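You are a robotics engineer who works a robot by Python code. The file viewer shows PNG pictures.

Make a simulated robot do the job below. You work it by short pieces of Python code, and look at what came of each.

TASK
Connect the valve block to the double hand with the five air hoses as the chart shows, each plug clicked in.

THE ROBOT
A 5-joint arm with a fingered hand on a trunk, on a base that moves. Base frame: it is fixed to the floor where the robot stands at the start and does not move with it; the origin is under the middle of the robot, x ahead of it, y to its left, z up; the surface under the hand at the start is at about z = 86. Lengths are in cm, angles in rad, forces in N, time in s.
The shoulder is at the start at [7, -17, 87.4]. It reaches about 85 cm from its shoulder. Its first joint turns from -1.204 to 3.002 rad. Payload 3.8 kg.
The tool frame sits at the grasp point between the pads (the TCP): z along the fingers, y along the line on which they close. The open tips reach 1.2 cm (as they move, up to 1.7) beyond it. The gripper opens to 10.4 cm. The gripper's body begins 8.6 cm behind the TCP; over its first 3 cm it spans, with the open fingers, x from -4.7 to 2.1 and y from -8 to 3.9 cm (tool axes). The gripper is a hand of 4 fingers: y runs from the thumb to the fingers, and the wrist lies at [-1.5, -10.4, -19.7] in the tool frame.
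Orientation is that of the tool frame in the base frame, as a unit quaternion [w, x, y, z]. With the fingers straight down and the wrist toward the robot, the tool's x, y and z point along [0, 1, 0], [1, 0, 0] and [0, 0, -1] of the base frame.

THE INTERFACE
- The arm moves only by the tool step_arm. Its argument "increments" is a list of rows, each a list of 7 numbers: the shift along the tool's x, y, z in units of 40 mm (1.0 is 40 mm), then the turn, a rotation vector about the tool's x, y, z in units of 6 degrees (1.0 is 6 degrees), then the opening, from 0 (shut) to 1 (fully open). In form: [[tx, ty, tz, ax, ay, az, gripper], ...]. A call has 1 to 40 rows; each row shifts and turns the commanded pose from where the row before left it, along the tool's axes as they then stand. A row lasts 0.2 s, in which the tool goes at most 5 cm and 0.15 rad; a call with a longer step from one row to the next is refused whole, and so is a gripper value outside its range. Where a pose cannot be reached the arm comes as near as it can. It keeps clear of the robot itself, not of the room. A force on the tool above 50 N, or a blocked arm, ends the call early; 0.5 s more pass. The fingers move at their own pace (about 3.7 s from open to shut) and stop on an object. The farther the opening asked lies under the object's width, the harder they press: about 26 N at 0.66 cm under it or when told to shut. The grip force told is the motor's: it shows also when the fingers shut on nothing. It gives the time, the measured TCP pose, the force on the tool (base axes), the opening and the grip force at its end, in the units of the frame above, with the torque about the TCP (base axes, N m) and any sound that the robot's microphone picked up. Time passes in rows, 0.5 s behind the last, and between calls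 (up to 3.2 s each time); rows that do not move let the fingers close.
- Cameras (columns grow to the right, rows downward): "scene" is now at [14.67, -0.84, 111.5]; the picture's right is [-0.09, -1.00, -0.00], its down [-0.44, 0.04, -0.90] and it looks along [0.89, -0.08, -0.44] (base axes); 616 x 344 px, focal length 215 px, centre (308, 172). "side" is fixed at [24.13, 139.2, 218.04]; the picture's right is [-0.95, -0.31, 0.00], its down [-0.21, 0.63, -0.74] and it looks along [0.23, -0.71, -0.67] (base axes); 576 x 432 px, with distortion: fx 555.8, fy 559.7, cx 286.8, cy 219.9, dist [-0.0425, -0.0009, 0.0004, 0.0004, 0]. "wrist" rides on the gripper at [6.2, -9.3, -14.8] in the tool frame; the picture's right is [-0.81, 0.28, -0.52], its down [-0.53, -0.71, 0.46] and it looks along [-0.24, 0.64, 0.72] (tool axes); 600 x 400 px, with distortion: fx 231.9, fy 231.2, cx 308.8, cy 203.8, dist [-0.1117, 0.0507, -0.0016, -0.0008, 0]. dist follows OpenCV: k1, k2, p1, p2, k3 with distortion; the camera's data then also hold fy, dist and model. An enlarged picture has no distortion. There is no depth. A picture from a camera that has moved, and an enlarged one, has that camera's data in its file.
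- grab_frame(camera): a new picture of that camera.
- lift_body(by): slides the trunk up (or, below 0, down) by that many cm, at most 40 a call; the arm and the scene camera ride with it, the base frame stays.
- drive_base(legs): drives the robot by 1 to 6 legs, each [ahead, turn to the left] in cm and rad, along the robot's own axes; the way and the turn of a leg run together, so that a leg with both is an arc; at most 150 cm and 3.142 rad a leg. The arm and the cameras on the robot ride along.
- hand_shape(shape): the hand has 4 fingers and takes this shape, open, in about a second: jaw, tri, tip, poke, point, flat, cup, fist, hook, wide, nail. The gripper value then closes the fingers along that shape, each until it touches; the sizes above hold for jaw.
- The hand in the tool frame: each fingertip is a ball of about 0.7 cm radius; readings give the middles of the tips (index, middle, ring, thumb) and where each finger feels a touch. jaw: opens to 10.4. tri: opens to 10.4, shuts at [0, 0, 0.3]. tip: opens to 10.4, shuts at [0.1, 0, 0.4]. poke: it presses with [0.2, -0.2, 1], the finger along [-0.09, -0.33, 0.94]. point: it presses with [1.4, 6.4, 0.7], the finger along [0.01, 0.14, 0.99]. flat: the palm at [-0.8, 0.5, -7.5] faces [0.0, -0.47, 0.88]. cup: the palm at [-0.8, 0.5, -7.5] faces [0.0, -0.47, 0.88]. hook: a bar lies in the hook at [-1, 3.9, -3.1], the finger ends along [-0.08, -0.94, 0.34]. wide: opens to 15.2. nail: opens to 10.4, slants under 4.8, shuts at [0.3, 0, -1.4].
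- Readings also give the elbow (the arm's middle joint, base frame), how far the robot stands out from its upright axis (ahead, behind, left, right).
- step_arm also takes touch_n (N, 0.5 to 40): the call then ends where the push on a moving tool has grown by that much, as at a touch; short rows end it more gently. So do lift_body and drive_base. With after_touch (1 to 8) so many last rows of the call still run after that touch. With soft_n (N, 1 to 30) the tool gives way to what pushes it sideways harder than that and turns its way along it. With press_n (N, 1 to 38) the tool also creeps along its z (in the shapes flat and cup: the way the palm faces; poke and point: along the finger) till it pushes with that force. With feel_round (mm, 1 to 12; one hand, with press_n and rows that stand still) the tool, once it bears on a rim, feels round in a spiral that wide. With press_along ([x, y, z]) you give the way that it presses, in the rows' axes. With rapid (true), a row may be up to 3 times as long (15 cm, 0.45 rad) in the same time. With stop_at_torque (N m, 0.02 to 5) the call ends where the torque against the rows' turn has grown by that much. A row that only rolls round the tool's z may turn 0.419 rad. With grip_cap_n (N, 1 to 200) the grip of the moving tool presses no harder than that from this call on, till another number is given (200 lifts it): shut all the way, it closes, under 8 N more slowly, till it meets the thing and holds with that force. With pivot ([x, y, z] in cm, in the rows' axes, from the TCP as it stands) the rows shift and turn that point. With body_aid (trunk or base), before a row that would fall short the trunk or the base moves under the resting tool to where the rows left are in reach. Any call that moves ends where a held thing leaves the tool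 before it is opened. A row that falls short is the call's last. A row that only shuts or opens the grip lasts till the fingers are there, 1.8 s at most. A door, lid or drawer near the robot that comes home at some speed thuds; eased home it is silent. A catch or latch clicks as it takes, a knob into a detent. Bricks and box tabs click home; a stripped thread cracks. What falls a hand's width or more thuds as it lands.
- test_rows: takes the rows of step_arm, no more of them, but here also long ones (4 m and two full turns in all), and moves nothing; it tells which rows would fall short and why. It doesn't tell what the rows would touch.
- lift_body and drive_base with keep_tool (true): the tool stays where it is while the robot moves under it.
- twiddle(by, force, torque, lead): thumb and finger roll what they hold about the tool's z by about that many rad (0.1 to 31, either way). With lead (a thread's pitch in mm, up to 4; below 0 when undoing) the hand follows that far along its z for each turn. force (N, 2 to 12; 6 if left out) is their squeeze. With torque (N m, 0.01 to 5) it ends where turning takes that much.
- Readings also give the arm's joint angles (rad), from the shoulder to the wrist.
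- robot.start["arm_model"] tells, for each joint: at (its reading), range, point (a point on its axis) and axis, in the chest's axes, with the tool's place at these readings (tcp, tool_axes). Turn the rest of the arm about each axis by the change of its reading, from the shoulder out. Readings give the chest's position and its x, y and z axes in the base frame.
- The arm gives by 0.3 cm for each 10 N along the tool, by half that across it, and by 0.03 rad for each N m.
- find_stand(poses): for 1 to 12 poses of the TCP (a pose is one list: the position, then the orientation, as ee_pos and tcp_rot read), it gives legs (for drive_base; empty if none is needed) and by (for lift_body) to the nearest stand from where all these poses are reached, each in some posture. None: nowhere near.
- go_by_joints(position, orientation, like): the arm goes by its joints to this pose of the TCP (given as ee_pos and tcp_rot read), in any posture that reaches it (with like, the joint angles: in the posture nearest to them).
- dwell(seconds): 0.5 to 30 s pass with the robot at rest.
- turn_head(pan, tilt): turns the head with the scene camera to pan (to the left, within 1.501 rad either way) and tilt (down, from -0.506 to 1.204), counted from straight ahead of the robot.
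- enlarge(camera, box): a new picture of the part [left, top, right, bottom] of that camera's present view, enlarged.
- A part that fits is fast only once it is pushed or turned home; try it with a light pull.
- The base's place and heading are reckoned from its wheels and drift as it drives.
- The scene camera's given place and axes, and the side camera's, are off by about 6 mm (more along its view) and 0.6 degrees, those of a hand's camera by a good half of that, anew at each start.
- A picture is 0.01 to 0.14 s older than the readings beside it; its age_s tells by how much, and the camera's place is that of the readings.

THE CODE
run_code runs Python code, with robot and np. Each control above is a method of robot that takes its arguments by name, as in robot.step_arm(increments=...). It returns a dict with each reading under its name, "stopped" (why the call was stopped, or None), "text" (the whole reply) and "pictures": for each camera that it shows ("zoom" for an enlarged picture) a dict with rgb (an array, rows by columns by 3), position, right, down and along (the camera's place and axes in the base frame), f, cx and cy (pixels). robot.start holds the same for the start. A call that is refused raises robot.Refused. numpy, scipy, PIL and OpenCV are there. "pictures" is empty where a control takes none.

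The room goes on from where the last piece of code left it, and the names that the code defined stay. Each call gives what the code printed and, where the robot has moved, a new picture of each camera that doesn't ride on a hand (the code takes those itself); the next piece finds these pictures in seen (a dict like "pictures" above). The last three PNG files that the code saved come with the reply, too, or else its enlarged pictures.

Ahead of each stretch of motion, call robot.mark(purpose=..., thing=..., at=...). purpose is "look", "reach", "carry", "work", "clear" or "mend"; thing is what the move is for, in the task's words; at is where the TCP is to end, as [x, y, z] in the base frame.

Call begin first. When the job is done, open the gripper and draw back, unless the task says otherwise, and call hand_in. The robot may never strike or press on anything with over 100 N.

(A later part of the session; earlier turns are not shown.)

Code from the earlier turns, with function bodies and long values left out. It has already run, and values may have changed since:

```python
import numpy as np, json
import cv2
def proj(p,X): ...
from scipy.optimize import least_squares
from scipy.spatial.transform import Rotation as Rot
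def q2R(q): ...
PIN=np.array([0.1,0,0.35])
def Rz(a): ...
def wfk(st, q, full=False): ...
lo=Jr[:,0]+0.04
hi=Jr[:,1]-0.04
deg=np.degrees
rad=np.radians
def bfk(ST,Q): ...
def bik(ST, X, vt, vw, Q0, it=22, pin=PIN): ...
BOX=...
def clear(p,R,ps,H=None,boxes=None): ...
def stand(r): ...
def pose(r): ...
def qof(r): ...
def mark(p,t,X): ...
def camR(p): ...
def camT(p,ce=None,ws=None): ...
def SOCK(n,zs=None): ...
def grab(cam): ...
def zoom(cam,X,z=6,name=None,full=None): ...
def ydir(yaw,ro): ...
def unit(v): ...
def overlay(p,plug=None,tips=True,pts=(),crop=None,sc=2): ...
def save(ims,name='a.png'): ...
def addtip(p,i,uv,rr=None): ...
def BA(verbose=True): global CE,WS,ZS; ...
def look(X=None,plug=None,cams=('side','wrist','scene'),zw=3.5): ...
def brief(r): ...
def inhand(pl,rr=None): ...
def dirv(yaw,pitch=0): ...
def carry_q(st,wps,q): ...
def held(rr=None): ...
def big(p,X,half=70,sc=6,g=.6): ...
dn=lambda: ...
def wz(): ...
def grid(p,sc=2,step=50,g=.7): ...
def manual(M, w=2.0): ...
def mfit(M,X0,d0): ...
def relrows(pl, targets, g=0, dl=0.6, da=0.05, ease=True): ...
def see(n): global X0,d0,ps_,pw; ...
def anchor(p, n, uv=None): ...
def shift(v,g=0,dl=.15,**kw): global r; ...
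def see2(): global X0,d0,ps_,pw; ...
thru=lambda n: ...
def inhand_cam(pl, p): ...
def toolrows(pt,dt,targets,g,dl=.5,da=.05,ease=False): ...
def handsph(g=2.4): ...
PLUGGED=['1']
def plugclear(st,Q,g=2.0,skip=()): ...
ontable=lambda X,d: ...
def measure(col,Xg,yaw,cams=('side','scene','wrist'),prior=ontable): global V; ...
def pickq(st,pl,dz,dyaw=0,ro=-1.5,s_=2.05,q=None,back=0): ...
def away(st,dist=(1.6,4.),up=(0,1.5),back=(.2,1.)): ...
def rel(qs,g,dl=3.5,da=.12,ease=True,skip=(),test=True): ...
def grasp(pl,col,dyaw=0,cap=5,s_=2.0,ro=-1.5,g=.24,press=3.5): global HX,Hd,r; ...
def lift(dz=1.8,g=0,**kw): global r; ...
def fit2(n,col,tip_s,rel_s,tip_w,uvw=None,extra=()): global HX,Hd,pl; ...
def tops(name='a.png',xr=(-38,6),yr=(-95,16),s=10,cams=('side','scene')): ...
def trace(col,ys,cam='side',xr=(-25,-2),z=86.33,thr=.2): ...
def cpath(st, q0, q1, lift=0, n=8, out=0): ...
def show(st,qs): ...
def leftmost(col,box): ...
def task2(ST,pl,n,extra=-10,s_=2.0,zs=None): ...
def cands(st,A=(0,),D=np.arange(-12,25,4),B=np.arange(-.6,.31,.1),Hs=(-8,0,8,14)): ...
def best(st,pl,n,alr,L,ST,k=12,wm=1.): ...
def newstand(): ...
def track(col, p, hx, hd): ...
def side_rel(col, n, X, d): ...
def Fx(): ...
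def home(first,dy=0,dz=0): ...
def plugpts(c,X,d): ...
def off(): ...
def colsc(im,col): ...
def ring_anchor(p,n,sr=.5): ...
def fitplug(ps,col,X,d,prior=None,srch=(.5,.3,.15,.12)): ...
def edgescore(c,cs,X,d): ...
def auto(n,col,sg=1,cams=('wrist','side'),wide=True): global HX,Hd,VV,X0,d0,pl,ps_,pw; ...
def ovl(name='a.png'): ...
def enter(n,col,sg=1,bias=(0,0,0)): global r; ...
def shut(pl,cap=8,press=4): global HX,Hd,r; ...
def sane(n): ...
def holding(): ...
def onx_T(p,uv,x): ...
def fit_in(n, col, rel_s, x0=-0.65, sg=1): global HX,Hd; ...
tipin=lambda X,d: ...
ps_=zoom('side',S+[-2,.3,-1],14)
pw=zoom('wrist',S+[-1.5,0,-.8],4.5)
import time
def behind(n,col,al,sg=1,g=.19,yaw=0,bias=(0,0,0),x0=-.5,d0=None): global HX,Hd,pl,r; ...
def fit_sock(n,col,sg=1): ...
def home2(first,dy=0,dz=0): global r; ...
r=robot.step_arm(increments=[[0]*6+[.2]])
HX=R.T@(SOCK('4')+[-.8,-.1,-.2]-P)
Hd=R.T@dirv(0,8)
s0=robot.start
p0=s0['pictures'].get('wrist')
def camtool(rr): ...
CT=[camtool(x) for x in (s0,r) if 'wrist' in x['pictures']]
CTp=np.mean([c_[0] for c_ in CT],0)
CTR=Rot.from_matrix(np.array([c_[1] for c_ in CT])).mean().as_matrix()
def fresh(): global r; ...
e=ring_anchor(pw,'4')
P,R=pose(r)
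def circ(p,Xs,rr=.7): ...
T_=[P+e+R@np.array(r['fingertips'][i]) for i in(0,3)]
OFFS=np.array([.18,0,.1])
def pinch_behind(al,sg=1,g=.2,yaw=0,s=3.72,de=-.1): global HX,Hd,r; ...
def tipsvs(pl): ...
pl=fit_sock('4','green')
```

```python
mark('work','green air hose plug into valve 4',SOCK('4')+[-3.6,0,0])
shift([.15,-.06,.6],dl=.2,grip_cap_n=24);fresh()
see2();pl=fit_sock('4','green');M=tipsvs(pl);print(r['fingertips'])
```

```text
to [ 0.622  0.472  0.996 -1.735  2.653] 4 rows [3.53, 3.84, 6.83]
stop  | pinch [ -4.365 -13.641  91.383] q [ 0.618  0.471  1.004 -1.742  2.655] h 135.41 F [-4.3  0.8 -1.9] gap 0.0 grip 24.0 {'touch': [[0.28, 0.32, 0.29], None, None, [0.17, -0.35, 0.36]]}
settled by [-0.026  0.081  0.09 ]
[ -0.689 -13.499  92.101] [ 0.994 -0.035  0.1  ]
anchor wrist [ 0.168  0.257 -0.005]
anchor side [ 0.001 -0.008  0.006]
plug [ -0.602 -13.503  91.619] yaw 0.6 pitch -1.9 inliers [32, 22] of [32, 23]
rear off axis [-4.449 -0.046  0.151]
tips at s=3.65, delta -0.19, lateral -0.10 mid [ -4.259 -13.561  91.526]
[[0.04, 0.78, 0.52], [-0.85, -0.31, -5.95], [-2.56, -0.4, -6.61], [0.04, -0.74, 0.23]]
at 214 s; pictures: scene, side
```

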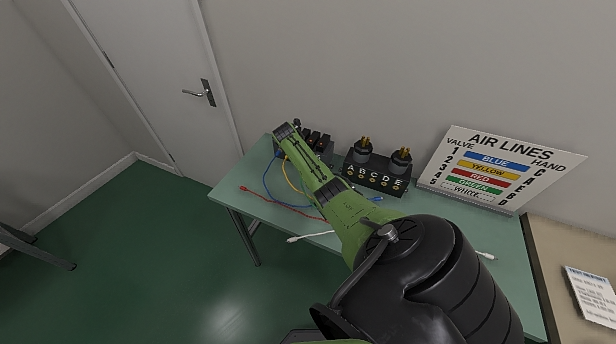

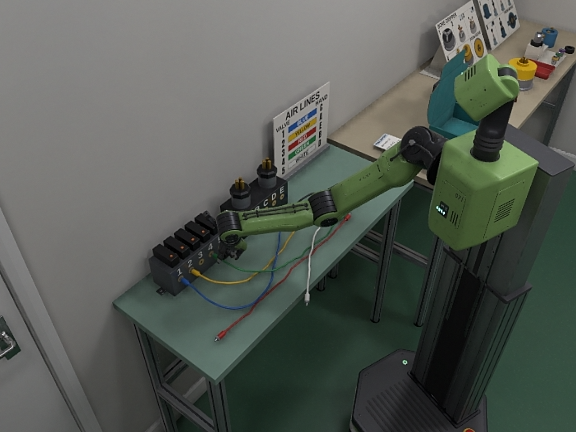

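```python
def home2(first,dy=0,dz=0):
    global r
    X,d=held();rows,end=relrows((X,d),[(X+[.2,dy,dz],d),(X+[first,dy,dz],d)],g=0,dl=.14,ease=False)
    r=robot.step_arm(increments=rows,touch_n=float(np.clip(26+Fx(),5,26)),grip_cap_n=24);brief(r)
    if 'heard' not in r and -10>Fx()>-22 and not r['stopped']:
        shift([.45,0,0],dl=.12,touch_n=float(np.clip(28+Fx(),5,26)))
    if 'heard' in r:
        shift([Fx()*.06-.42,0,0],dl=.35,hold=1)
    fresh();see2()
home2(1.4,.04,-.13)
```

```text
to [ 0.658  0.482  0.924 -1.693  2.636] 11 rows [2.38, 2.68, 5.67]
stop  | pinch [ -3.697 -13.499  91.241] q [ 0.651  0.476  0.932 -1.705  2.634] h 135.38 F [-16.   -0.   -2.2] gap 0.0 grip 23.4 {'touch': [[0.32, 0.42, 0.31], None, None, [0.15, -0.31, 0.33]], 'heard': 'snap'}
to [ 0.615  0.463  1.006 -1.749  2.654] 4 rows [3.37, 3.65, 6.52]
stop  | pinch [ -4.064 -13.651  91.374] q [ 0.621  0.473  0.995 -1.733  2.655] h 135.37 F [ 4.  -0.1 -1.8] gap 0.0 grip 23.8 {'touch': [[0.28, 0.21, 0.4], None, None, [0.43, -0.34, 0.49]]}
settled by [-0.075 -0.05  -0.153]
[ -0.439 -13.648  91.854] [ 0.994 -0.037  0.102]
at 218 s; pictures: scene, side, a.png
```

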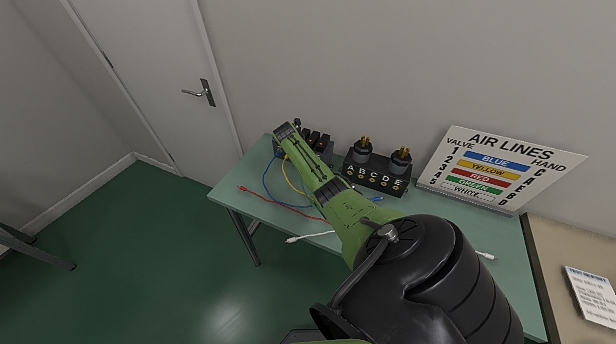

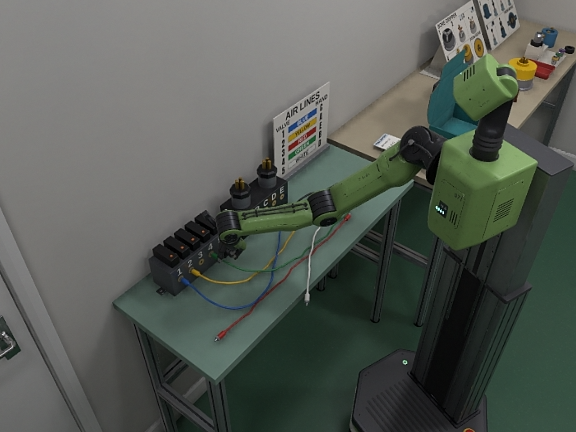

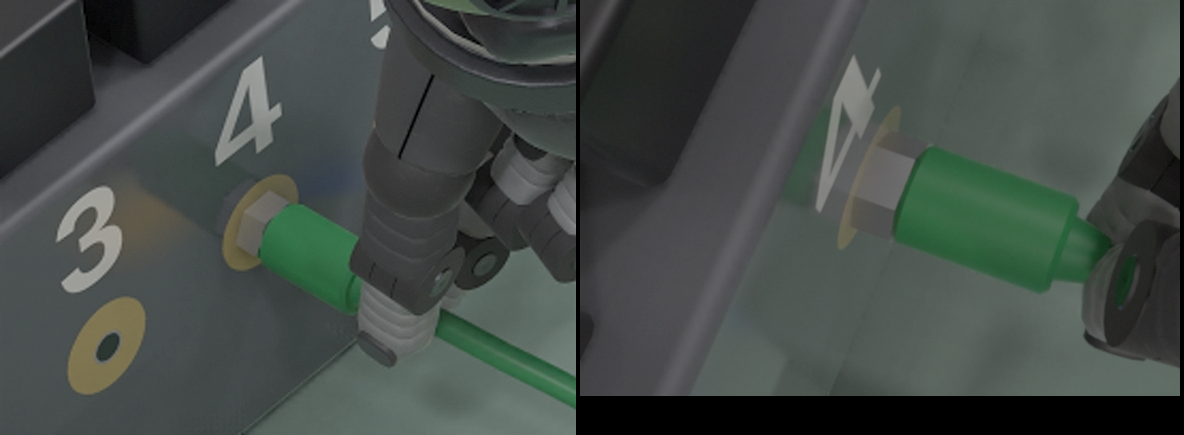

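```python
PLUGGED.append('4')
print(lo,hi,BOX)
tops()
```

```text
[-1.112 -0.361  0.3   -1.967 -2.99 ] [2.927 2.526 2.473 1.967 2.99 ] [[ -30.    14.   -94.    17.    83.    86. ]
 [   0.    10.   -21.5    3.4   80.    96.6]
 [   1.     9.   -19.7    1.7   80.   100. ]
 [   0.    10.   -53.4  -28.6   80.    96.6]
 [   1.3    8.5  -38.   -30.5   80.   103.8]
 [   1.3    8.5  -51.5  -44.    80.   103.8]
 [   3.3    6.5  -36.   -32.5   80.   107. ]
 [   3.3    6.5  -49.5  -46.    80.   107. ]
 [   7.9   14.   -86.   -57.    80.    88.5]
 [   9.    14.   -86.   -57.    80.   120. ]
 [  14.    30.  -300.   100.     0.   300. ]
 [ -60.    14.  -250.   -97.     0.    88. ]]
at 218 s; pictures: a.png
```

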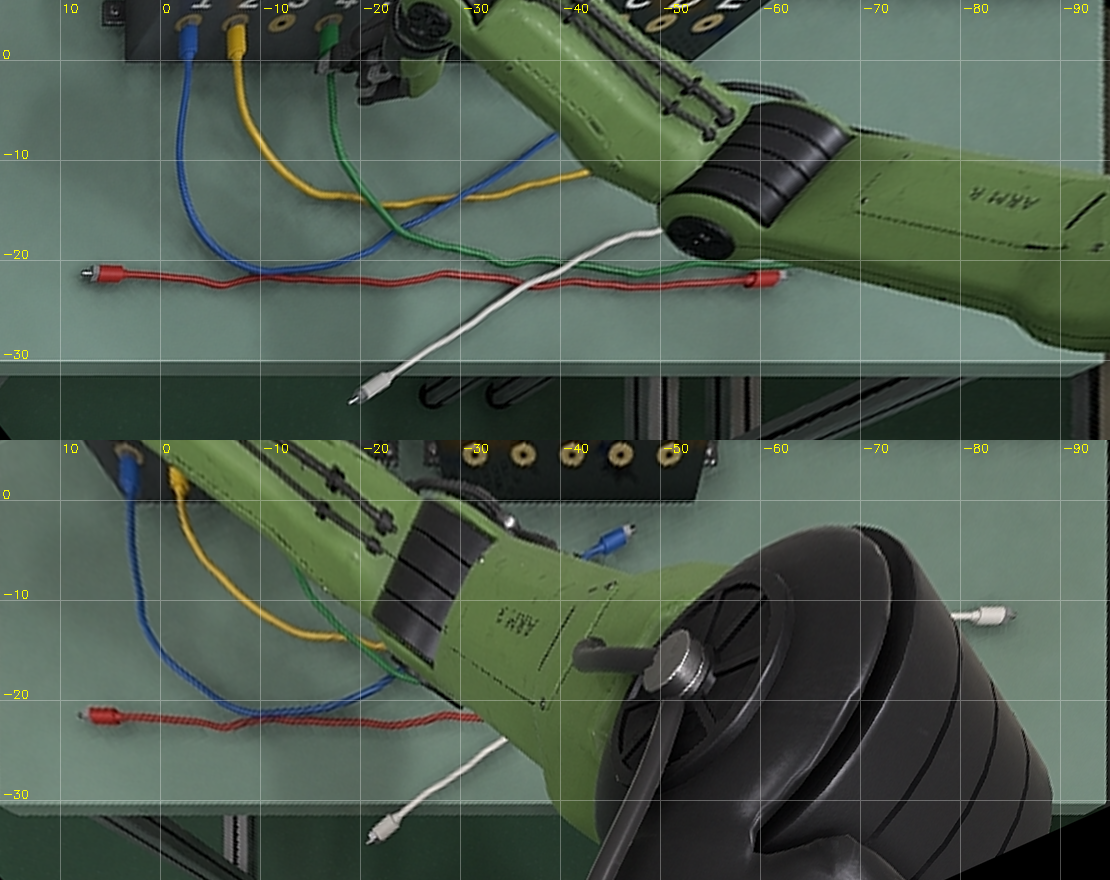

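```python
plr=measure('red',(-21.4,7),88,cams=('side','scene'))
G=np.array(np.meshgrid(np.arange(-84,-49,4.),np.arange(-60,30,4.),np.arange(-.3,2.2,.15),np.arange(116,149,6.4),indexing='ij')).reshape(4,-1).T;print(len(G))
lo[2]=.6;t0=time.time();tr=task2(G,plr,'3',extra=-6);lo[2]=.3;print(time.time()-t0)
g=tr['ok']&(tr['c1'][2]>1.2)&(tr['c2'][2]>1.2)&(tr['c2'][1]>.3)&(tr['mg']>.02)
print(g.sum())
for a0,a1 in((-10,5),(5,15),(15,25),(25,35),(35,45)):
    m=g&(tr['al']>a0)&(tr['al']<=a1);print(a0,a1,m.sum())
    for i in np.nonzero(m)[0][np.argsort(np.abs(tr['roll'][m]))[:6]]:print('  ',G[i].round(2),'al %.0f roll %.0f'%(tr['al'][i],tr['roll'][i]),tr['Q'][i].round(2),tr['Q2'][i].round(2))
```

```text
plug [-21.388   7.138  86.804] yaw 88.4 pitch -0.1 inliers [33, 3] of [37, 6]
21114
6.908689975738525
1140
-10 5 100
   [-68.   12.    0.6 135.2] al 4 roll -0 [-0.47  0.57  2.15 -1.18  1.05] [ 0.3   0.67  1.33 -1.87  1.91]
   [-64.    24.     0.45 141.6 ] al 2 roll 0 [-0.61  0.64  1.94 -0.81  1.  ] [ 0.26  0.65  1.15 -1.6   1.8 ]
   [-64.    20.     0.45 135.2 ] al -0 roll 1 [-0.56  0.62  2.2  -1.13  0.95] [ 0.31  0.65  1.35 -1.87  1.75]
   [-56.   24.    0.3 135.2] al 5 roll 1 [-0.76  0.66  2.27 -0.92  0.96] [ 0.11  0.63  1.68 -1.89  1.8 ]
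   [-76.    0.    0.9 135.2] al -0 roll -1 [-0.27  0.62  1.96 -1.37  1.2 ] [ 0.56  0.75  0.78 -1.76  1.92]
   [-64.    24.     0.45 135.2 ] al -4 roll -2 [-0.64  0.77  2.18 -1.09  1.07] [ 0.33  0.7   1.25 -1.83  1.68]
5 15 233
   [-72.     4.     0.75 135.2 ] al 7 roll -0 [-0.36  0.56  2.07 -1.23  1.15] [ 0.36  0.69  1.21 -1.85  2.02]
   [-72.     8.     0.75 141.6 ] al 12 roll -0 [-0.48  0.6   1.85 -0.84  1.28] [ 0.24  0.68  1.1  -1.59  2.14]
   [-76.    0.    0.9 141.6] al 13 roll 0 [-0.37  0.6   1.76 -0.9   1.37] [ 0.35  0.7   0.89 -1.53  2.2 ]
   [-68.   16.    0.6 141.6] al 8 roll -0 [-0.55  0.61  1.91 -0.83  1.14] [ 0.22  0.67  1.17 -1.61  1.99]
   [-60.    28.     0.45 148.  ] al 10 roll -1 [-0.69  0.62  1.66 -0.37  1.08] [ 0.04  0.66  1.15 -1.32  2.  ]
   [-76.   -4.    0.9 135.2] al 7 roll 1 [-0.23  0.56  1.94 -1.29  1.22] [ 0.49  0.71  0.96 -1.78  2.06]
15 25 277
   [-56.    28.     0.45 148.  ] al 19 roll 1 [-0.8   0.63  1.6  -0.11  1.2 ] [-0.24  0.71  1.4  -1.24  2.29]
   [-52.   28.    0.3 141.6] al 19 roll 2 [-0.91  0.74  1.93 -0.28  1.2 ] [-0.24  0.71  1.73 -1.47  2.17]
   [-72.    12.     0.75 148.  ] al 17 roll 2 [-0.49  0.58  1.55 -0.47  1.31] [ 0.2   0.67  0.88 -1.25  2.23]
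   [-64.   20.    0.6 148. ] al 21 roll 2 [-0.66  0.59  1.6  -0.25  1.28] [-0.08  0.68  1.25 -1.27  2.32]
   [-56.    24.     0.45 148.  ] al 17 roll 3 [-0.76  0.53  1.7  -0.26  1.08] [-0.19  0.65  1.45 -1.33  2.23]
   [-64.    8.    0.6 135.2] al 18 roll 4 [-0.58  0.5   2.19 -0.96  1.15] [ 0.07  0.64  1.7  -1.87  2.21]
25 35 290
   [-72.    28.     0.75 148.  ] al 34 roll 1 [-0.62  0.75  0.98  0.44  1.68] [-0.08  0.82  0.73 -0.75  2.56]
   [-64.   28.    0.6 148. ] al 29 roll 2 [-0.73  0.72  1.32  0.18  1.5 ] [-0.23  0.78  1.16 -1.01  2.51]
   [-64.   24.    0.6 148. ] al 25 roll 2 [-0.71  0.67  1.48 -0.04  1.41] [-0.16  0.74  1.22 -1.15  2.42]
   [-72.    20.     0.75 148.  ] al 32 roll 4 [-0.61  0.71  1.26  0.12  1.61] [-0.06  0.77  0.95 -0.97  2.54]
   [-56.    20.     0.45 141.6 ] al 27 roll 7 [-0.85  0.62  1.92 -0.28  1.28] [-0.3   0.72  1.78 -1.45  2.43]
   [-52.    28.     0.45 148.  ] al 28 roll 7 [-0.86  0.6   1.53  0.13  1.26] [-0.48  0.77  1.56 -1.09  2.58]
35 45 215
   [-72.    24.     0.75 148.  ] al 35 roll 4 [-0.61  0.73  1.09  0.34  1.67] [-0.11  0.8   0.87 -0.83  2.62]
   [-60.    28.     0.45 141.6 ] al 38 roll 8 [-0.84  0.83  1.55  0.24  1.61] [-0.39  0.87  1.57 -1.07  2.69]
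   [-68.     8.     0.75 148.  ] al 36 roll 16 [-0.54  0.49  1.47 -0.09  1.44] [-0.16  0.67  1.32 -1.12  2.74]
   [-56.    4.    0.6 135.2] al 37 roll 22 [-0.79  0.31  2.18 -0.51  1.18] [-0.34  0.65  2.12 -1.63  2.77]
   [-56.   16.    0.6 148. ] al 37 roll 22 [-0.76  0.44  1.55  0.1   1.31] [-0.51  0.72  1.63 -1.    2.9 ]
   [-56.    8.    0.6 141.6] al 37 roll 23 [-0.79  0.36  1.91 -0.24  1.23] [-0.44  0.68  1.93 -1.33  2.85]
at 218 s; pictures: a.png
```

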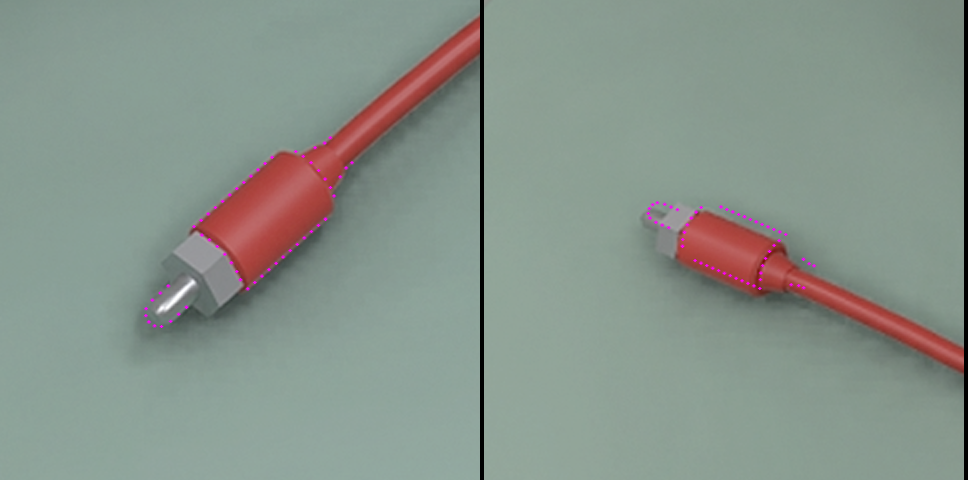

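```python
Xg=np.array([-32.5,-21,84.7]);V={c:zoom(c,Xg-1.5*dirv(120,-22),10) for c in('side','scene')}
plw=fitplug(list(V.values()),'white',Xg,dirv(120,-22),srch=(.7,.4,.25,.15,.12))
save([overlay(p,plw,crop=plw[0]-1.3*plw[1]) for p in V.values()]);save([grid(p,1) for p in V.values()],'b.png')
```

```text
plug [-32.755 -21.059  84.478] yaw 123.9 pitch -17.1 inliers [36, 24] of [37, 27]
at 218 s; pictures: a.png, b.png
```

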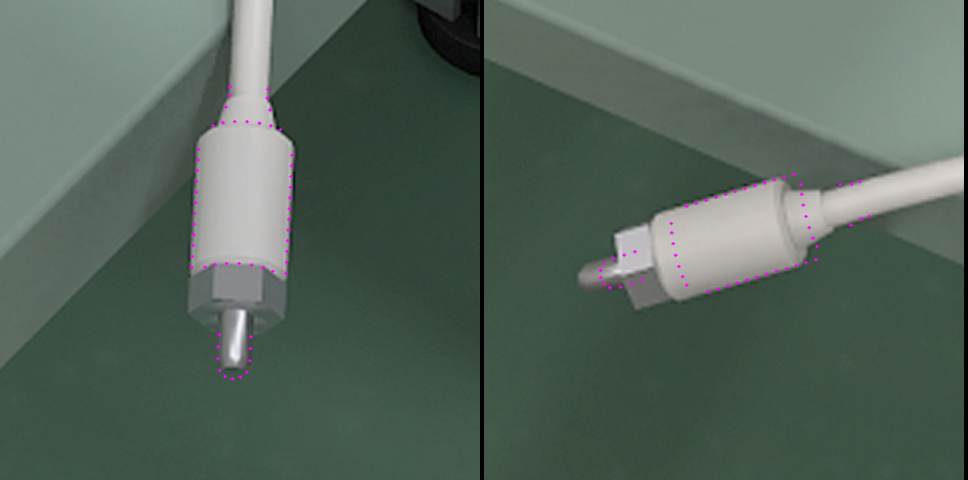

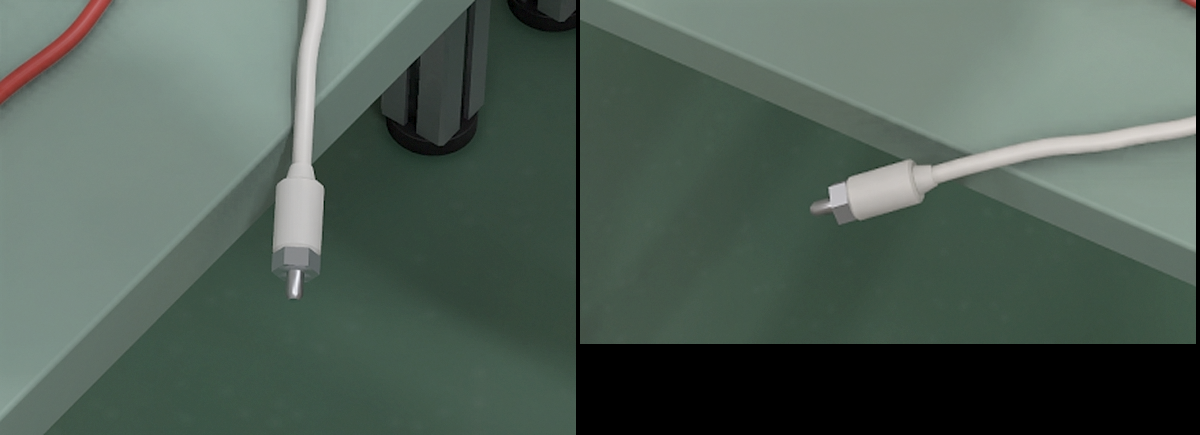

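```python
def task3(ST,pl,n,ro=0,extra=-6,s_=1.9,sg=None,g=2.2):
    X,pd=pl;sg=sg or (1 if pd[1]>0 else -1);left=sg>0
    d0=unit(np.cross(pd,[0,0,1.]))*sg;up=np.cross(d0*sg,pd);d=d0*np.cos(rad(ro))+up*np.sin(rad(ro));Xp=X-s_*pd
    Q,e,p,R,ps=bik(ST,Xp,np.array([0,1.,0]),d,np.array([.2,.4,1.8,-1.2,.8 if left else .4]))
    Qh,eh,*_=bik(ST,Xp+[0,0,4],np.array([0,1.,0]),d,Q,it=14)
    pt=np.einsum('nij,i->nj',R,pd);al=deg(np.arctan2(pt[:,2],np.abs(pt[:,0])));c1=clear(p,R,ps,handsph(g))
    Q2,e2,p2,R2,ps2=bik(ST,SOCK(n)+[-2.4,0,0],pt,dirv(0),np.array([.6,.2,1.3,-1.5,1.8 if left else -1.2]))
    roll=deg(np.arctan2(-R2[:,2,1],-R2[:,1,1]*sg));c2=clear(p2,R2,ps2)
    Q3,e3,*_=bik(ST,SOCK(n)+[-8,0,.5],pt,dirv(10*sg),Q2,it=14)
    Q4,e4,*_=bik(ST,SOCK(n)+[-2.4,0,0],pt,dirv(extra*sg),Q2,it=14)
    mg=np.minimum(np.minimum(Q2-lo,hi-Q2).min(1),np.minimum(Q-lo,hi-Q).min(1))
    ok=(e<.05)&(eh<.3)&(e2<.05)&(e3<.5)&(e4<.1)
    return dict(ok=ok,al=al,roll=roll,Q=Q,Q2=Q2,c1=c1,c2=c2,mg=mg,g=ok&(c1[2]>1.2)&(c2[2]>1.2)&(c2[1]>.3)&(mg>.02))
G=np.array(np.meshgrid(np.arange(-88,-55,4.),np.arange(-56,17,6.),np.arange(.3,2.0,.15),np.arange(110,149,6.4),indexing='ij')).reshape(4,-1).T;print(len(G))
lo[2]=.6
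for ro in(0,20,40,60):
    t=task3(G,plw,'5',ro);m=t['g']&(t['al']>0)&(t['al']<25);print('ro',ro,t['g'].sum(),m.sum())
    dist=np.hypot(G[:,0]+69,G[:,1]+47.6)
    for i in np.nonzero(m)[0][np.argsort((np.abs(t['roll'])+.2*dist)[m])[:8]]:print('  ',G[i].round(2),'al %.0f roll %.0f'%(t['al'][i],t['roll'][i]),t['Q'][i].round(2),t['Q2'][i].round(2),[round(c[i],1) for c in t['c1']])
lo[2]=.3
```

```text
9828
ro 0 629 381
   [-72.    10.     0.75 148.4 ] al 20 roll -1 [-0.86  0.77  1.06  0.43  0.92] [ 0.13  0.73  0.79 -1.11  2.26] [np.float64(-0.7), np.float64(0.8), np.float64(7.9)]
   [-76.  -38.    1.2 135.6] al 22 roll 11 [-0.66  0.76  2.09 -0.94  1.27] [ 0.53  0.67  0.91 -1.68  2.52] [np.float64(-0.8), np.float64(0.8), np.float64(7.7)]
   [-68.    10.     0.75 148.4 ] al 24 roll -2 [-0.91  0.73  1.06  0.51  0.93] [-0.11  0.74  1.09 -1.19  2.46] [np.float64(-0.8), np.float64(0.8), np.float64(7.6)]
   [-72.     4.     0.75 148.4 ] al 21 roll 3 [-0.87  0.76  1.27  0.23  0.92] [ 0.14  0.68  0.9  -1.2   2.3 ] [np.float64(-0.8), np.float64(0.8), np.float64(7.8)]
   [-68.   16.    0.6 148.4] al 13 roll -1 [-0.86  0.78  1.08  0.4   0.74] [ 0.19  0.7   0.8  -1.16  2.05] [np.float64(-0.7), np.float64(0.8), np.float64(8.2)]
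   [-64.   10.    0.6 148.4] al 18 roll 2 [-0.93  0.73  1.29  0.3   0.75] [-0.04  0.66  1.22 -1.31  2.27] [np.float64(-0.7), np.float64(0.8), np.float64(7.9)]
   [-68.     4.     0.75 148.4 ] al 25 roll 4 [-0.93  0.72  1.27  0.32  0.93] [-0.08  0.69  1.18 -1.25  2.48] [np.float64(-0.8), np.float64(0.8), np.float64(7.5)]
   [-56.   16.    0.6 148.4] al 21 roll -1 [-0.99  0.67  1.04  0.62  0.72] [-0.4   0.76  1.46 -1.27  2.53] [np.float64(-0.8), np.float64(0.8), np.float64(7.8)]
ro 20 625 291
   [-56.    16.     0.45 148.4 ] al 12 roll 1 [-0.77  0.6   0.75  1.03  0.38] [-0.13  0.64  1.38 -1.39  2.13] [np.float64(-0.3), np.float64(1.7), np.float64(8.3)]
   [-60.    16.     0.45 142.  ] al 25 roll 1 [-0.91  0.81  0.98  1.01  0.69] [-0.19  0.75  1.56 -1.38  2.32] [np.float64(-0.3), np.float64(1.7), np.float64(7.2)]
   [-64.    16.     0.45 142.  ] al 22 roll 2 [-0.86  0.84  0.99  0.94  0.71] [-0.02  0.72  1.39 -1.36  2.18] [np.float64(-0.3), np.float64(1.7), np.float64(7.4)]
   [-64.   10.    0.6 148.4] al 20 roll 3 [-0.75  0.62  0.82  0.94  0.57] [-0.06  0.67  1.24 -1.28  2.31] [np.float64(-0.3), np.float64(1.7), np.float64(7.6)]
   [-60.    16.     0.45 148.4 ] al 10 roll 2 [-0.73  0.63  0.78  0.96  0.4 ] [ 0.04  0.63  1.2  -1.35  2.02] [np.float64(-0.3), np.float64(1.7), np.float64(8.3)]
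   [-72.   16.    0.6 142. ] al 23 roll -2 [-0.73  0.83  0.71  1.06  0.81] [ 0.12  0.78  1.03 -1.21  2.17] [np.float64(-0.3), np.float64(1.7), np.float64(7.4)]
   [-60.   10.    0.6 148.4] al 22 roll 4 [-0.8   0.58  0.82  0.99  0.55] [-0.22  0.68  1.41 -1.31  2.42] [np.float64(-0.3), np.float64(1.7), np.float64(7.5)]
   [-68.   10.    0.6 148.4] al 18 roll 4 [-0.7   0.65  0.82  0.88  0.59] [ 0.12  0.65  1.01 -1.22  2.17] [np.float64(-0.3), np.float64(1.7), np.float64(7.8)]
ro 40 609 238
   [-68.    16.     0.45 135.6 ] al 25 roll -1 [-0.67  0.85  0.68  1.44  0.7 ] [ 0.09  0.77  1.43 -1.46  2.12] [np.float64(0.1), np.float64(1.6), np.float64(6.4)]
   [-72.    16.     0.45 135.6 ] al 21 roll 2 [-0.61  0.87  0.68  1.37  0.7 ] [ 0.29  0.72  1.19 -1.41  1.96] [np.float64(0.1), np.float64(1.8), np.float64(6.8)]
   [-56.   16.    0.3 135.6] al 24 roll 2 [-0.88  0.84  0.94  1.39  0.54] [-0.13  0.72  1.84 -1.6   2.16] [np.float64(0.1), np.float64(1.7), np.float64(6.5)]
   [-56.    10.     0.45 142.  ] al 19 roll 4 [-0.8   0.59  0.81  1.37  0.37] [-0.19  0.66  1.73 -1.58  2.26] [np.float64(0.1), np.float64(2.0), np.float64(7.1)]
   [-60.    10.     0.45 142.  ] al 18 roll 4 [-0.75  0.63  0.82  1.32  0.41] [-0.06  0.64  1.59 -1.54  2.17] [np.float64(0.1), np.float64(2.0), np.float64(7.1)]
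   [-60.   16.    0.3 135.6] al 22 roll 3 [-0.81  0.87  0.95  1.33  0.58] [ 0.02  0.68  1.69 -1.58  2.05] [np.float64(0.1), np.float64(1.8), np.float64(6.7)]
   [-56.   16.    0.3 142. ] al 6 roll 4 [-0.69  0.64  0.7   1.39  0.27] [ 0.07  0.59  1.51 -1.64  1.85] [np.float64(0.1), np.float64(2.5), np.float64(8.3)]
   [-64.    10.     0.45 142.  ] al 17 roll 5 [-0.69  0.66  0.82  1.26  0.45] [ 0.09  0.62  1.41 -1.5   2.08] [np.float64(0.1), np.float64(2.1), np.float64(7.3)]
ro 60 432 188
   [-60.   16.    0.3 129.2] al 24 roll -0 [-0.67  0.85  0.72  1.8   0.56] [ 0.04  0.75  1.85 -1.75  2.04] [np.float64(0.7), np.float64(1.3), np.float64(5.4)]
   [-64.   16.    0.3 129.2] al 22 roll 2 [-0.6   0.86  0.71  1.74  0.59] [ 0.2   0.69  1.67 -1.71  1.92] [np.float64(0.7), np.float64(1.5), np.float64(5.7)]
   [-68.   16.    0.3 129.2] al 19 roll 5 [-0.52  0.87  0.7   1.68  0.6 ] [ 0.38  0.64  1.45 -1.67  1.8 ] [np.float64(0.7), np.float64(1.7), np.float64(6.1)]
   [-56.     4.     0.45 135.6 ] al 21 roll 7 [-0.82  0.57  0.94  1.6   0.27] [-0.13  0.62  1.96 -1.82  2.25] [np.float64(0.7), np.float64(1.5), np.float64(5.8)]
   [-56.   10.    0.3 135.6] al 11 roll 7 [-0.71  0.62  0.81  1.66  0.26] [ 0.08  0.56  1.79 -1.86  1.9 ] [np.float64(0.7), np.float64(2.3), np.float64(7.1)]
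   [-60.     4.     0.45 135.6 ] al 22 roll 8 [-0.76  0.62  0.93  1.56  0.34] [-0.02  0.61  1.84 -1.76  2.21] [np.float64(0.7), np.float64(1.5), np.float64(5.6)]
   [-64.     4.     0.45 135.6 ] al 22 roll 9 [-0.69  0.65  0.91  1.52  0.39] [ 0.1   0.6   1.68 -1.71  2.14] [np.float64(0.7), np.float64(1.5), np.float64(5.7)]
   [-56.    -8.     0.75 142.  ] al 23 roll 11 [-0.71  0.28  0.72  1.63  0.13] [-0.28  0.59  1.89 -1.72  2.63] [np.float64(0.7), np.float64(1.4), np.float64(5.5)]
at 218 s; pictures: none, as the robot has not moved
```

```python
xs,ys,hs,Hh=np.arange(-84,-63,2.),np.arange(-24,13,4.),np.arange(.6,1.35,.075),np.array([132,135.4,138.7,142,145.3,148.4])
G=np.array(np.meshgrid(xs,ys,hs,Hh,indexing='ij')).reshape(4,-1).T;print(len(G))
lo[2]=.65
tr=task3(G,plr,'3',0);cr=np.where(tr['g']&(tr['al']>14)&(tr['al']<26),np.abs(tr['roll']-3)+.5*np.abs(tr['al']-20),1e3).reshape(-1,len(Hh))
TW={ro:task3(G,plw,'5',ro) for ro in(15,30)}
lo[2]=.3
print('side cam',camT(grab('side'))['position'])
for ro,t in TW.items():
    cw=np.where(t['g']&(t['al']>12)&(t['al']<27),.6*np.abs(t['roll']-5)+.5*np.abs(t['al']-20),1e3).reshape(-1,len(Hh))
    G3=G[::len(Hh)];tot=cr.min(1)+cw.min(1)+.25*np.hypot(G3[:,0]+69,G3[:,1]+47.6);print('ro',ro)
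    for i in np.argsort(tot)[:8]:
        a=i*len(Hh)+cr[i].argmin();b_=i*len(Hh)+cw[i].argmin()
        print(round(tot[i],1),G[a].round(2),'red al %.0f roll %.0f'%(tr['al'][a],tr['roll'][a]),tr['Q'][a].round(2),tr['Q2'][a].round(2),'| h',G[b_][3],'al %.0f roll %.0f'%(t['al'][b_],t['roll'][b_]),t['Q'][b_].round(2),t['Q2'][b_].round(2))
```

```text
7260
side cam [-96.112  70.613 218.378]
ro 15
16.9 [-64.    8.    0.6 135.4] red al 18 roll 4 [-0.58  0.49  2.19 -0.95  1.15] [ 0.06  0.64  1.7  -1.86  2.21] | h 148.4 al 22 roll 5 [-0.83  0.64  1.04  0.72  0.63] [-0.07  0.65  1.28 -1.28  2.34]
18.3 [-68.     8.     0.68 142.  ] red al 19 roll 4 [-0.52  0.51  1.88 -0.7   1.22] [ 0.08  0.64  1.38 -1.58  2.28] | h 148.4 al 23 roll 4 [-0.77  0.66  0.9   0.79  0.72] [-0.02  0.69  1.11 -1.2   2.37]
18.9 [-66.    8.    0.6 138.7] red al 16 roll 6 [-0.5   0.44  2.04 -0.9   1.06] [ 0.13  0.61  1.52 -1.74  2.17] | h 148.4 al 20 roll 5 [-0.8   0.66  1.03  0.69  0.64] [ 0.02  0.64  1.17 -1.26  2.27]
19.0 [-68.    12.     0.68 145.3 ] red al 20 roll 3 [-0.56  0.55  1.73 -0.51  1.28] [ 0.04  0.66  1.26 -1.42  2.3 ] | h 148.4 al 21 roll -0 [-0.72  0.66  0.72  0.92  0.7 ] [-0.01  0.72  1.02 -1.18  2.31]
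19.4 [-64.   12.    0.6 142. ] red al 21 roll 5 [-0.63  0.52  1.92 -0.6   1.22] [-0.04  0.65  1.54 -1.57  2.31] | h 148.4 al 20 roll 2 [-0.79  0.65  0.87  0.84  0.63] [-0.07  0.69  1.21 -1.25  2.3 ]
19.4 [-72.     4.     0.75 142.  ] red al 17 roll 4 [-0.41  0.5   1.82 -0.81  1.22] [ 0.23  0.64  1.18 -1.56  2.23] | h 148.4 al 26 roll 6 [-0.74  0.67  0.91  0.75  0.81] [ 0.06  0.69  0.98 -1.13  2.42]
19.6 [-68.     4.     0.68 135.4 ] red al 16 roll 4 [-0.45  0.47  2.12 -1.06  1.14] [ 0.18  0.64  1.53 -1.85  2.18] | h 148.4 al 25 roll 7 [-0.8   0.65  1.06  0.67  0.72] [-0.    0.65  1.18 -1.23  2.4 ]
19.6 [-72.     8.     0.75 145.3 ] red al 17 roll 3 [-0.46  0.54  1.68 -0.63  1.27] [ 0.2   0.66  1.04 -1.41  2.24] | h 148.4 al 24 roll 2 [-0.7   0.67  0.74  0.88  0.79] [ 0.07  0.72  0.9  -1.11  2.36]
ro 30
18.4 [-64.    8.    0.6 135.4] red al 18 roll 4 [-0.58  0.49  2.19 -0.95  1.15] [ 0.06  0.64  1.7  -1.86  2.21] | h 145.3 al 24 roll 4 [-0.74  0.62  0.78  1.16  0.57] [-0.13  0.69  1.42 -1.36  2.39]
18.5 [-66.     4.     0.68 135.4 ] red al 22 roll 5 [-0.54  0.49  2.14 -0.92  1.24] [ 0.06  0.65  1.68 -1.83  2.32] | h 148.4 al 23 roll 6 [-0.64  0.54  0.67  1.15  0.52] [-0.05  0.65  1.25 -1.29  2.41]
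20.7 [-66.    8.    0.6 138.7] red al 16 roll 6 [-0.5   0.44  2.04 -0.9   1.06] [ 0.13  0.61  1.52 -1.74  2.17] | h 145.3 al 23 roll 4 [-0.71  0.64  0.77  1.14  0.58] [-0.05  0.68  1.33 -1.34  2.34]
21.8 [-72.     0.     0.75 138.7 ] red al 18 roll 7 [-0.34  0.45  1.92 -0.96  1.17] [ 0.26  0.62  1.3  -1.68  2.24] | h 148.4 al 26 roll 8 [-0.58  0.56  0.67  1.08  0.62] [ 0.1   0.65  1.02 -1.18  2.42]
22.1 [-64.    4.    0.6 135.4] red al 21 roll 10 [-0.51  0.35  2.17 -0.96  1.03] [ 0.08  0.58  1.74 -1.83  2.27] | h 148.4 al 20 roll 8 [-0.69  0.53  0.83  1.04  0.44] [-0.01  0.59  1.3  -1.34  2.3 ]
22.1 [-66.    4.    0.6 135.4] red al 18 roll 9 [-0.43  0.35  2.14 -1.04  0.99] [ 0.17  0.58  1.63 -1.84  2.19] | h 148.4 al 19 roll 8 [-0.66  0.54  0.82  1.02  0.46] [ 0.07  0.59  1.2  -1.32  2.25]
22.9 [-68.    8.    0.6 142. ] red al 15 roll 8 [-0.42  0.4   1.89 -0.83  1.  ] [ 0.2   0.57  1.31 -1.6   2.13] | h 145.3 al 22 roll 4 [-0.68  0.65  0.76  1.12  0.59] [ 0.04  0.67  1.23 -1.31  2.27]
24.0 [-68.    4.    0.6 135.4] red al 15 roll 9 [-0.36  0.35  2.1  -1.1   0.95] [ 0.26  0.57  1.51 -1.83  2.11] | h 148.4 al 18 roll 8 [-0.63  0.56  0.81  0.99  0.47] [ 0.15  0.59  1.09 -1.28  2.19]
at 218 s; pictures: none, as the robot has not moved
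```

```python
st=stand(r);cs_=camT(grab('scene'))['position'];print(st,cs_,Rz(st[2]).T@(cs_-[st[0],st[1],st[3]]),s0['chest position'],s0['head pan, tilt'],s0['pictures']['scene']['position'])
CSIDE=camT(grab('side'))['position']
def vis(ST,Q,X,cam,g=1.4):
    # least gap between the line of sight to X and the arm or hand
    p,R,ps,_=bfk(ST,Q);H=handsph(g);Pn=p[:,None]+np.einsum('nij,kj->nki',R,H[:,:3])
    A=np.stack([ps[:,2]+(ps[:,3]-ps[:,2])*t for t in np.linspace(0,1,11)]+[ps[:,1]+(ps[:,2]-ps[:,1])*t for t in np.linspace(0,.85,7)],1)
    C=np.concatenate([Pn,A],1);rr=np.r_[H[:,3]*.92,np.linspace(5.3,3.8,11),np.linspace(7.5,5.5,7)]
    if cam=='side':o=np.broadcast_to(CSIDE,(len(ST),3))
    else:
        o=np.c_[ST[:,0]+7*np.cos(ST[:,2]),ST[:,1]+7*np.sin(ST[:,2]),ST[:,3]+21];v=(X-o)*[1,1,0];o=o+8.5*v/np.linalg.norm(v,axis=1,keepdims=True)
    d=o-X;d=d/np.linalg.norm(d,axis=1,keepdims=True);v=C-X;t=np.einsum('nki,ni->nk',v,d).clip(0)
    gap=np.linalg.norm(v-t[...,None]*d[:,None],axis=-1)-rr
    far=np.r_[H[:,2]<-4.5,np.ones(18,bool)]
    return gap[:,far].min(1),gap[:,~far].min(1)
q=qof(r)[None]
for cam in('side','scene'):print(cam,[np.round(vis(st[None],q,SOCK('4')+[x,0,0],cam),1).ravel() for x in(0,-2,-5)])
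m=tr['g']&(tr['al']>12)&(tr['al']<30);I=np.nonzero(m)[0]
vs={cam:np.minimum(*[vis(G[I],tr['Q2'][I],SOCK('3')+[x,0,0],cam)[0] for x in(0,-4.3)]) for cam in('side','scene')}
for cam in vs:
    print(cam)
    for j in np.argsort(-vs[cam])[:8]:
        a=I[j];print('  ',round(vs[cam][j],1),G[a].round(2),'red al %.0f roll %.0f'%(tr['al'][a],tr['roll'][a]),tr['Q'][a].round(2),tr['Q2'][a].round(2))
```

```text
[-68.928 -47.866   1.214 135.37 ] [-59.642 -39.524 156.238] [11.06  -5.786 20.868] [0.0, 0.07, 87.37] [-0.086, 0.457] [ 14.67  -0.84 111.5 ]
side [array([1.9, 1.5]), array([ 1.3, -0.1]), array([2.1, 0.6])]
scene [array([-3.4,  1.7]), array([-3.4,  1.2]), array([-2.6,  0.4])]
side
   2.4 [-80.  -16.    0.6 138.7] red al 30 roll 38 [ 0.21  0.04  1.38 -0.78  0.81] [ 0.7   0.29  0.79 -1.16  2.34]
   2.3 [-80.  -16.    0.6 135.4] red al 30 roll 37 [ 0.2   0.04  1.5  -0.9   0.81] [ 0.69  0.3   0.92 -1.29  2.33]
   2.3 [-82.  -16.    0.6 135.4] red al 28 roll 36 [ 0.26  0.06  1.42 -0.9   0.8 ] [ 0.81  0.31  0.71 -1.21  2.28]
   2.2 [-80.  -16.    0.6 132. ] red al 30 roll 36 [ 0.21  0.04  1.6  -1.02  0.81] [ 0.7   0.31  1.03 -1.41  2.32]
   2.2 [-82.  -16.    0.6 132. ] red al 28 roll 36 [ 0.27  0.06  1.53 -1.02  0.8 ] [ 0.8   0.32  0.84 -1.34  2.27]
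   2.1 [-80.   -16.     0.68 142.  ] red al 30 roll 35 [ 0.18  0.11  1.29 -0.67  0.9 ] [ 0.68  0.35  0.68 -1.07  2.37]
   2.1 [-76.  -12.    0.6 145.3] red al 29 roll 35 [ 0.07  0.06  1.31 -0.59  0.82] [ 0.53  0.31  0.84 -1.08  2.35]
   2.1 [-84.   -24.     0.82 132.  ] red al 30 roll 34 [ 0.31  0.22  1.43 -0.96  1.05] [ 0.83  0.45  0.7  -1.28  2.41]
scene
   -0.5 [-82.   -8.    0.6 132. ] red al 17 roll 26 [ 0.2   0.18  1.67 -1.19  0.76] [ 0.88  0.42  0.68 -1.44  2.02]
   -0.6 [-82.  -12.    0.6 132. ] red al 23 roll 30 [ 0.24  0.12  1.61 -1.11  0.78] [ 0.83  0.37  0.78 -1.4   2.14]
   -0.6 [-82.  -16.    0.6 132. ] red al 28 roll 36 [ 0.27  0.06  1.53 -1.02  0.8 ] [ 0.8   0.32  0.84 -1.34  2.27]
   -0.7 [-82.  -16.    0.6 135.4] red al 28 roll 36 [ 0.26  0.06  1.42 -0.9   0.8 ] [ 0.81  0.31  0.71 -1.21  2.28]
   -1.0 [-80.   -8.    0.6 135.4] red al 20 roll 26 [ 0.13  0.16  1.64 -1.07  0.78] [ 0.74  0.41  0.82 -1.42  2.1 ]
   -1.0 [-80.  -12.    0.6 138.7] red al 25 roll 32 [ 0.16  0.1   1.46 -0.86  0.8 ] [ 0.72  0.34  0.76 -1.23  2.23]
   -1.0 [-80.   -8.    0.6 138.7] red al 20 roll 27 [ 0.12  0.16  1.53 -0.94  0.79] [ 0.75  0.39  0.7  -1.28  2.12]
   -1.0 [-80.  -12.    0.6 135.4] red al 25 roll 31 [ 0.16  0.1   1.58 -0.99  0.8 ] [ 0.71  0.36  0.89 -1.37  2.21]
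at 218 s; pictures: none, as the robot has not moved
```

```python
for r0 in range(-8,30,4):
    mm=(tr['roll'][I]>r0)&(tr['roll'][I]<=r0+4)
    for j in np.nonzero(mm)[0][np.argsort(-vs['side'][mm])[:3]]:
        a=I[j];print(r0,round(vs['side'][j],1),round(vs['scene'][j],1),G[a].round(2),'red al %.0f roll %.0f'%(tr['al'][a],tr['roll'][a]),tr['Q'][a].round(2),tr['Q2'][a].round(2),plugclear(G[a],[tr['Q2'][a]],2.1),[np.round(vis(G[a][None],tr['Q2'][a][None],SOCK('3')+[x,0,0],'side'),1).ravel().tolist() for x in(0,-4.3)])
```

```text
-8 -2.2 -4.4 [-72.    0.    0.9 135.4] red al 15 roll -6 [-0.52  0.71  2.07 -1.08  1.53] [ 0.17  0.76  1.32 -1.87  2.26] {'2': 0.32, '4': 1.1} [[-2.2, -0.1], [-0.8, 0.9]]
-4 -0.7 -3.5 [-74.   -4.    0.9 135.4] red al 12 roll -1 [-0.32  0.57  1.99 -1.2   1.32] [ 0.34  0.71  1.18 -1.83  2.19] {'2': 0.62, '4': 0.92} [[-0.7, -0.6], [0.9, 1.2]]
-4 -0.8 -3.4 [-70.     4.     0.75 135.4 ] red al 13 roll -1 [-0.46  0.58  2.1  -1.11  1.25] [ 0.22  0.69  1.4  -1.87  2.15] {'2': 0.62, '4': 0.93} [[-0.8, -0.6], [0.6, 1.2]]
-4 -0.8 -3.8 [-72.     0.     0.82 135.4 ] red al 13 roll -1 [-0.39  0.58  2.05 -1.15  1.3 ] [ 0.27  0.7   1.31 -1.85  2.18] {'2': 0.62, '4': 0.92} [[-0.8, -0.6], [0.6, 1.2]]
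0 -0.6 -4.2 [-78.    -8.     0.97 138.7 ] red al 12 roll 3 [-0.21  0.56  1.76 -1.1   1.32] [ 0.51  0.7   0.79 -1.59  2.18] {'2': 0.82, '4': 0.73} [[-0.6, -0.9], [2.3, 1.4]]
0 -0.7 -3.6 [-66.    8.    0.6 135.4] red al 13 roll 3 [-0.49  0.47  2.16 -1.07  1.06] [ 0.18  0.63  1.56 -1.87  2.1 ] {'2': 0.83, '4': 0.73} [[-0.7, -1.0], [1.3, 1.4]]
0 -0.7 -3.9 [-72.     4.     0.75 138.7 ] red al 12 roll 2 [-0.4   0.54  1.95 -1.01  1.2 ] [ 0.28  0.66  1.21 -1.71  2.13] {'2': 0.77, '4': 0.8} [[-0.7, -0.8], [1.4, 1.3]]
4 -0.4 -3.3 [-68.   12.    0.6 148.4] red al 14 roll 8 [-0.42  0.4   1.63 -0.58  1.  ] [ 0.21  0.57  1.04 -1.34  2.12] {'2': 0.98, '4': 0.54} [[-0.4, -0.8], [2.7, 1.6]]
4 -0.4 -3.5 [-72.     8.     0.68 145.3 ] red al 13 roll 7 [-0.36  0.45  1.69 -0.75  1.06] [ 0.33  0.6   0.95 -1.41  2.1 ] {'2': 0.94, '4': 0.59} [[-0.4, -0.9], [2.8, 1.6]]
4 -0.4 -3.1 [-68.    8.    0.6 142. ] red al 15 roll 8 [-0.42  0.4   1.89 -0.83  1.  ] [ 0.2   0.57  1.31 -1.6   2.13] {'2': 0.97, '4': 0.55} [[-0.4, -0.8], [2.6, 1.6]]
8 0.0 -2.7 [-72.    4.    0.6 138.7] red al 12 roll 11 [-0.24  0.34  1.9  -1.04  0.89] [ 0.41  0.54  1.18 -1.65  2.03] {'2': 1.11, '4': 0.42} [[0.0, -0.7], [2.9, 1.6]]
8 0.0 -3.1 [-70.    8.    0.6 148.4] red al 15 roll 12 [-0.31  0.33  1.58 -0.63  0.92] [ 0.31  0.52  0.95 -1.3   2.11] {'2': 1.13, '4': 0.39} [[0.0, -0.6], [2.7, 1.6]]
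8 -0.0 -2.8 [-74.     0.     0.68 138.7 ] red al 15 roll 12 [-0.2   0.35  1.85 -1.03  0.97] [ 0.43  0.55  1.12 -1.61  2.1 ] {'2': 1.12, '4': 0.4} [[-0.0, -0.6], [2.7, 1.6]]
12 0.5 -2.0 [-76.    0.    0.6 135.4] red al 12 roll 16 [-0.06  0.29  1.87 -1.18  0.81] [ 0.6   0.51  1.02 -1.63  1.97] {'2': 1.29, '4': 0.26} [[0.5, -0.6], [3.0, 1.6]]
12 0.5 -1.9 [-78.    -4.     0.68 132.  ] red al 12 roll 16 [ 0.02  0.32  1.89 -1.31  0.87] [ 0.68  0.54  0.99 -1.7   1.99] {'2': 1.28, '4': 0.27} [[0.5, -0.6], [3.0, 1.6]]
12 0.4 -2.8 [-80.   -12.     0.82 132.  ] red al 16 roll 16 [ 0.07  0.37  1.79 -1.26  1.03] [ 0.69  0.58  0.91 -1.65  2.13] {'2': 1.28, '4': 0.26} [[0.4, -0.5], [2.7, 1.6]]
16 0.7 -2.8 [-72.    -8.     0.75 138.7 ] red al 28 roll 20 [-0.23  0.28  1.82 -0.83  1.12] [ 0.24  0.53  1.41 -1.56  2.46] {'2': 1.37, '4': 0.19} [[0.7, 0.1], [1.8, 1.5]]
16 0.7 -1.9 [-78.    -8.     0.68 132.  ] red al 18 roll 20 [ 0.05  0.25  1.84 -1.23  0.88] [ 0.64  0.49  1.09 -1.66  2.11] {'2': 1.37, '4': 0.13} [[0.7, -0.2], [2.7, 1.6]]
16 0.7 -1.5 [-78.    0.    0.6 138.7] red al 12 roll 19 [-0.02  0.28  1.7  -1.06  0.79] [ 0.71  0.49  0.73 -1.42  1.95] {'2': 1.36, '4': 0.2} [[0.7, -0.4], [3.1, 1.6]]
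20 1.1 -3.6 [-64.   -4.    0.6 135.4] red al 29 roll 24 [-0.39  0.1   2.09 -0.9   0.88] [ 0.08  0.46  1.81 -1.71  2.44] {'2': 1.43, '4': -0.02} [[1.1, 0.2], [1.9, 1.5]]
20 1.1 -2.2 [-78.    -8.     0.68 142.  ] red al 22 roll 24 [ 0.02  0.21  1.51 -0.82  0.91] [ 0.59  0.44  0.82 -1.29  2.22] {'2': 1.44, '4': -0.1} [[1.1, -0.0], [2.5, 1.6]]
20 1.1 -2.6 [-76.    -8.     0.68 142.  ] red al 24 roll 24 [-0.04  0.2   1.57 -0.8   0.93] [ 0.47  0.44  1.01 -1.35  2.29] {'2': 1.44, '4': -0.09} [[1.1, 0.1], [2.3, 1.6]]
24 1.5 -2.7 [-80.   -20.     0.82 132.  ] red al 29 roll 28 [ 0.15  0.25  1.66 -1.04  1.09] [ 0.62  0.49  1.08 -1.52  2.42] {'2': 1.51, '4': -0.23} [[1.5, 0.2], [2.1, 1.5]]
24 1.5 -1.9 [-82.   -16.     0.75 135.4 ] red al 24 roll 28 [ 0.19  0.22  1.52 -0.98  0.96] [ 0.75  0.45  0.75 -1.34  2.27] {'2': 1.52, '4': -0.31} [[1.5, 0.1], [2.5, 1.6]]
24 1.5 -3.4 [-68.   -4.    0.6 148.4] red al 27 roll 28 [-0.22  0.11  1.5  -0.51  0.86] [ 0.19  0.38  1.23 -1.21  2.4 ] {'2': 1.51, '4': -0.26} [[1.5, 0.2], [2.2, 1.5]]
28 1.9 -1.4 [-78.  -12.    0.6 138.7] red al 27 roll 32 [ 0.1   0.08  1.53 -0.86  0.81] [ 0.6   0.34  0.96 -1.31  2.28] {'2': 1.6, '4': -0.46} [[1.9, 0.2], [2.5, 1.5]]
28 1.9 -1.0 [-80.  -12.    0.6 138.7] red al 25 roll 32 [ 0.16  0.1   1.46 -0.86  0.8 ] [ 0.72  0.34  0.76 -1.23  2.23] {'2': 1.6, '4': -0.49} [[1.9, 0.2], [2.6, 1.6]]
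28 1.8 -2.6 [-76.   -12.     0.68 145.3 ] red al 29 roll 32 [ 0.03  0.13  1.35 -0.59  0.93] [ 0.47  0.37  0.9  -1.13  2.41] {'2': 1.6, '4': -0.39} [[1.8, 0.3], [2.3, 1.5]]
at 218 s; pictures: none, as the robot has not moved
```

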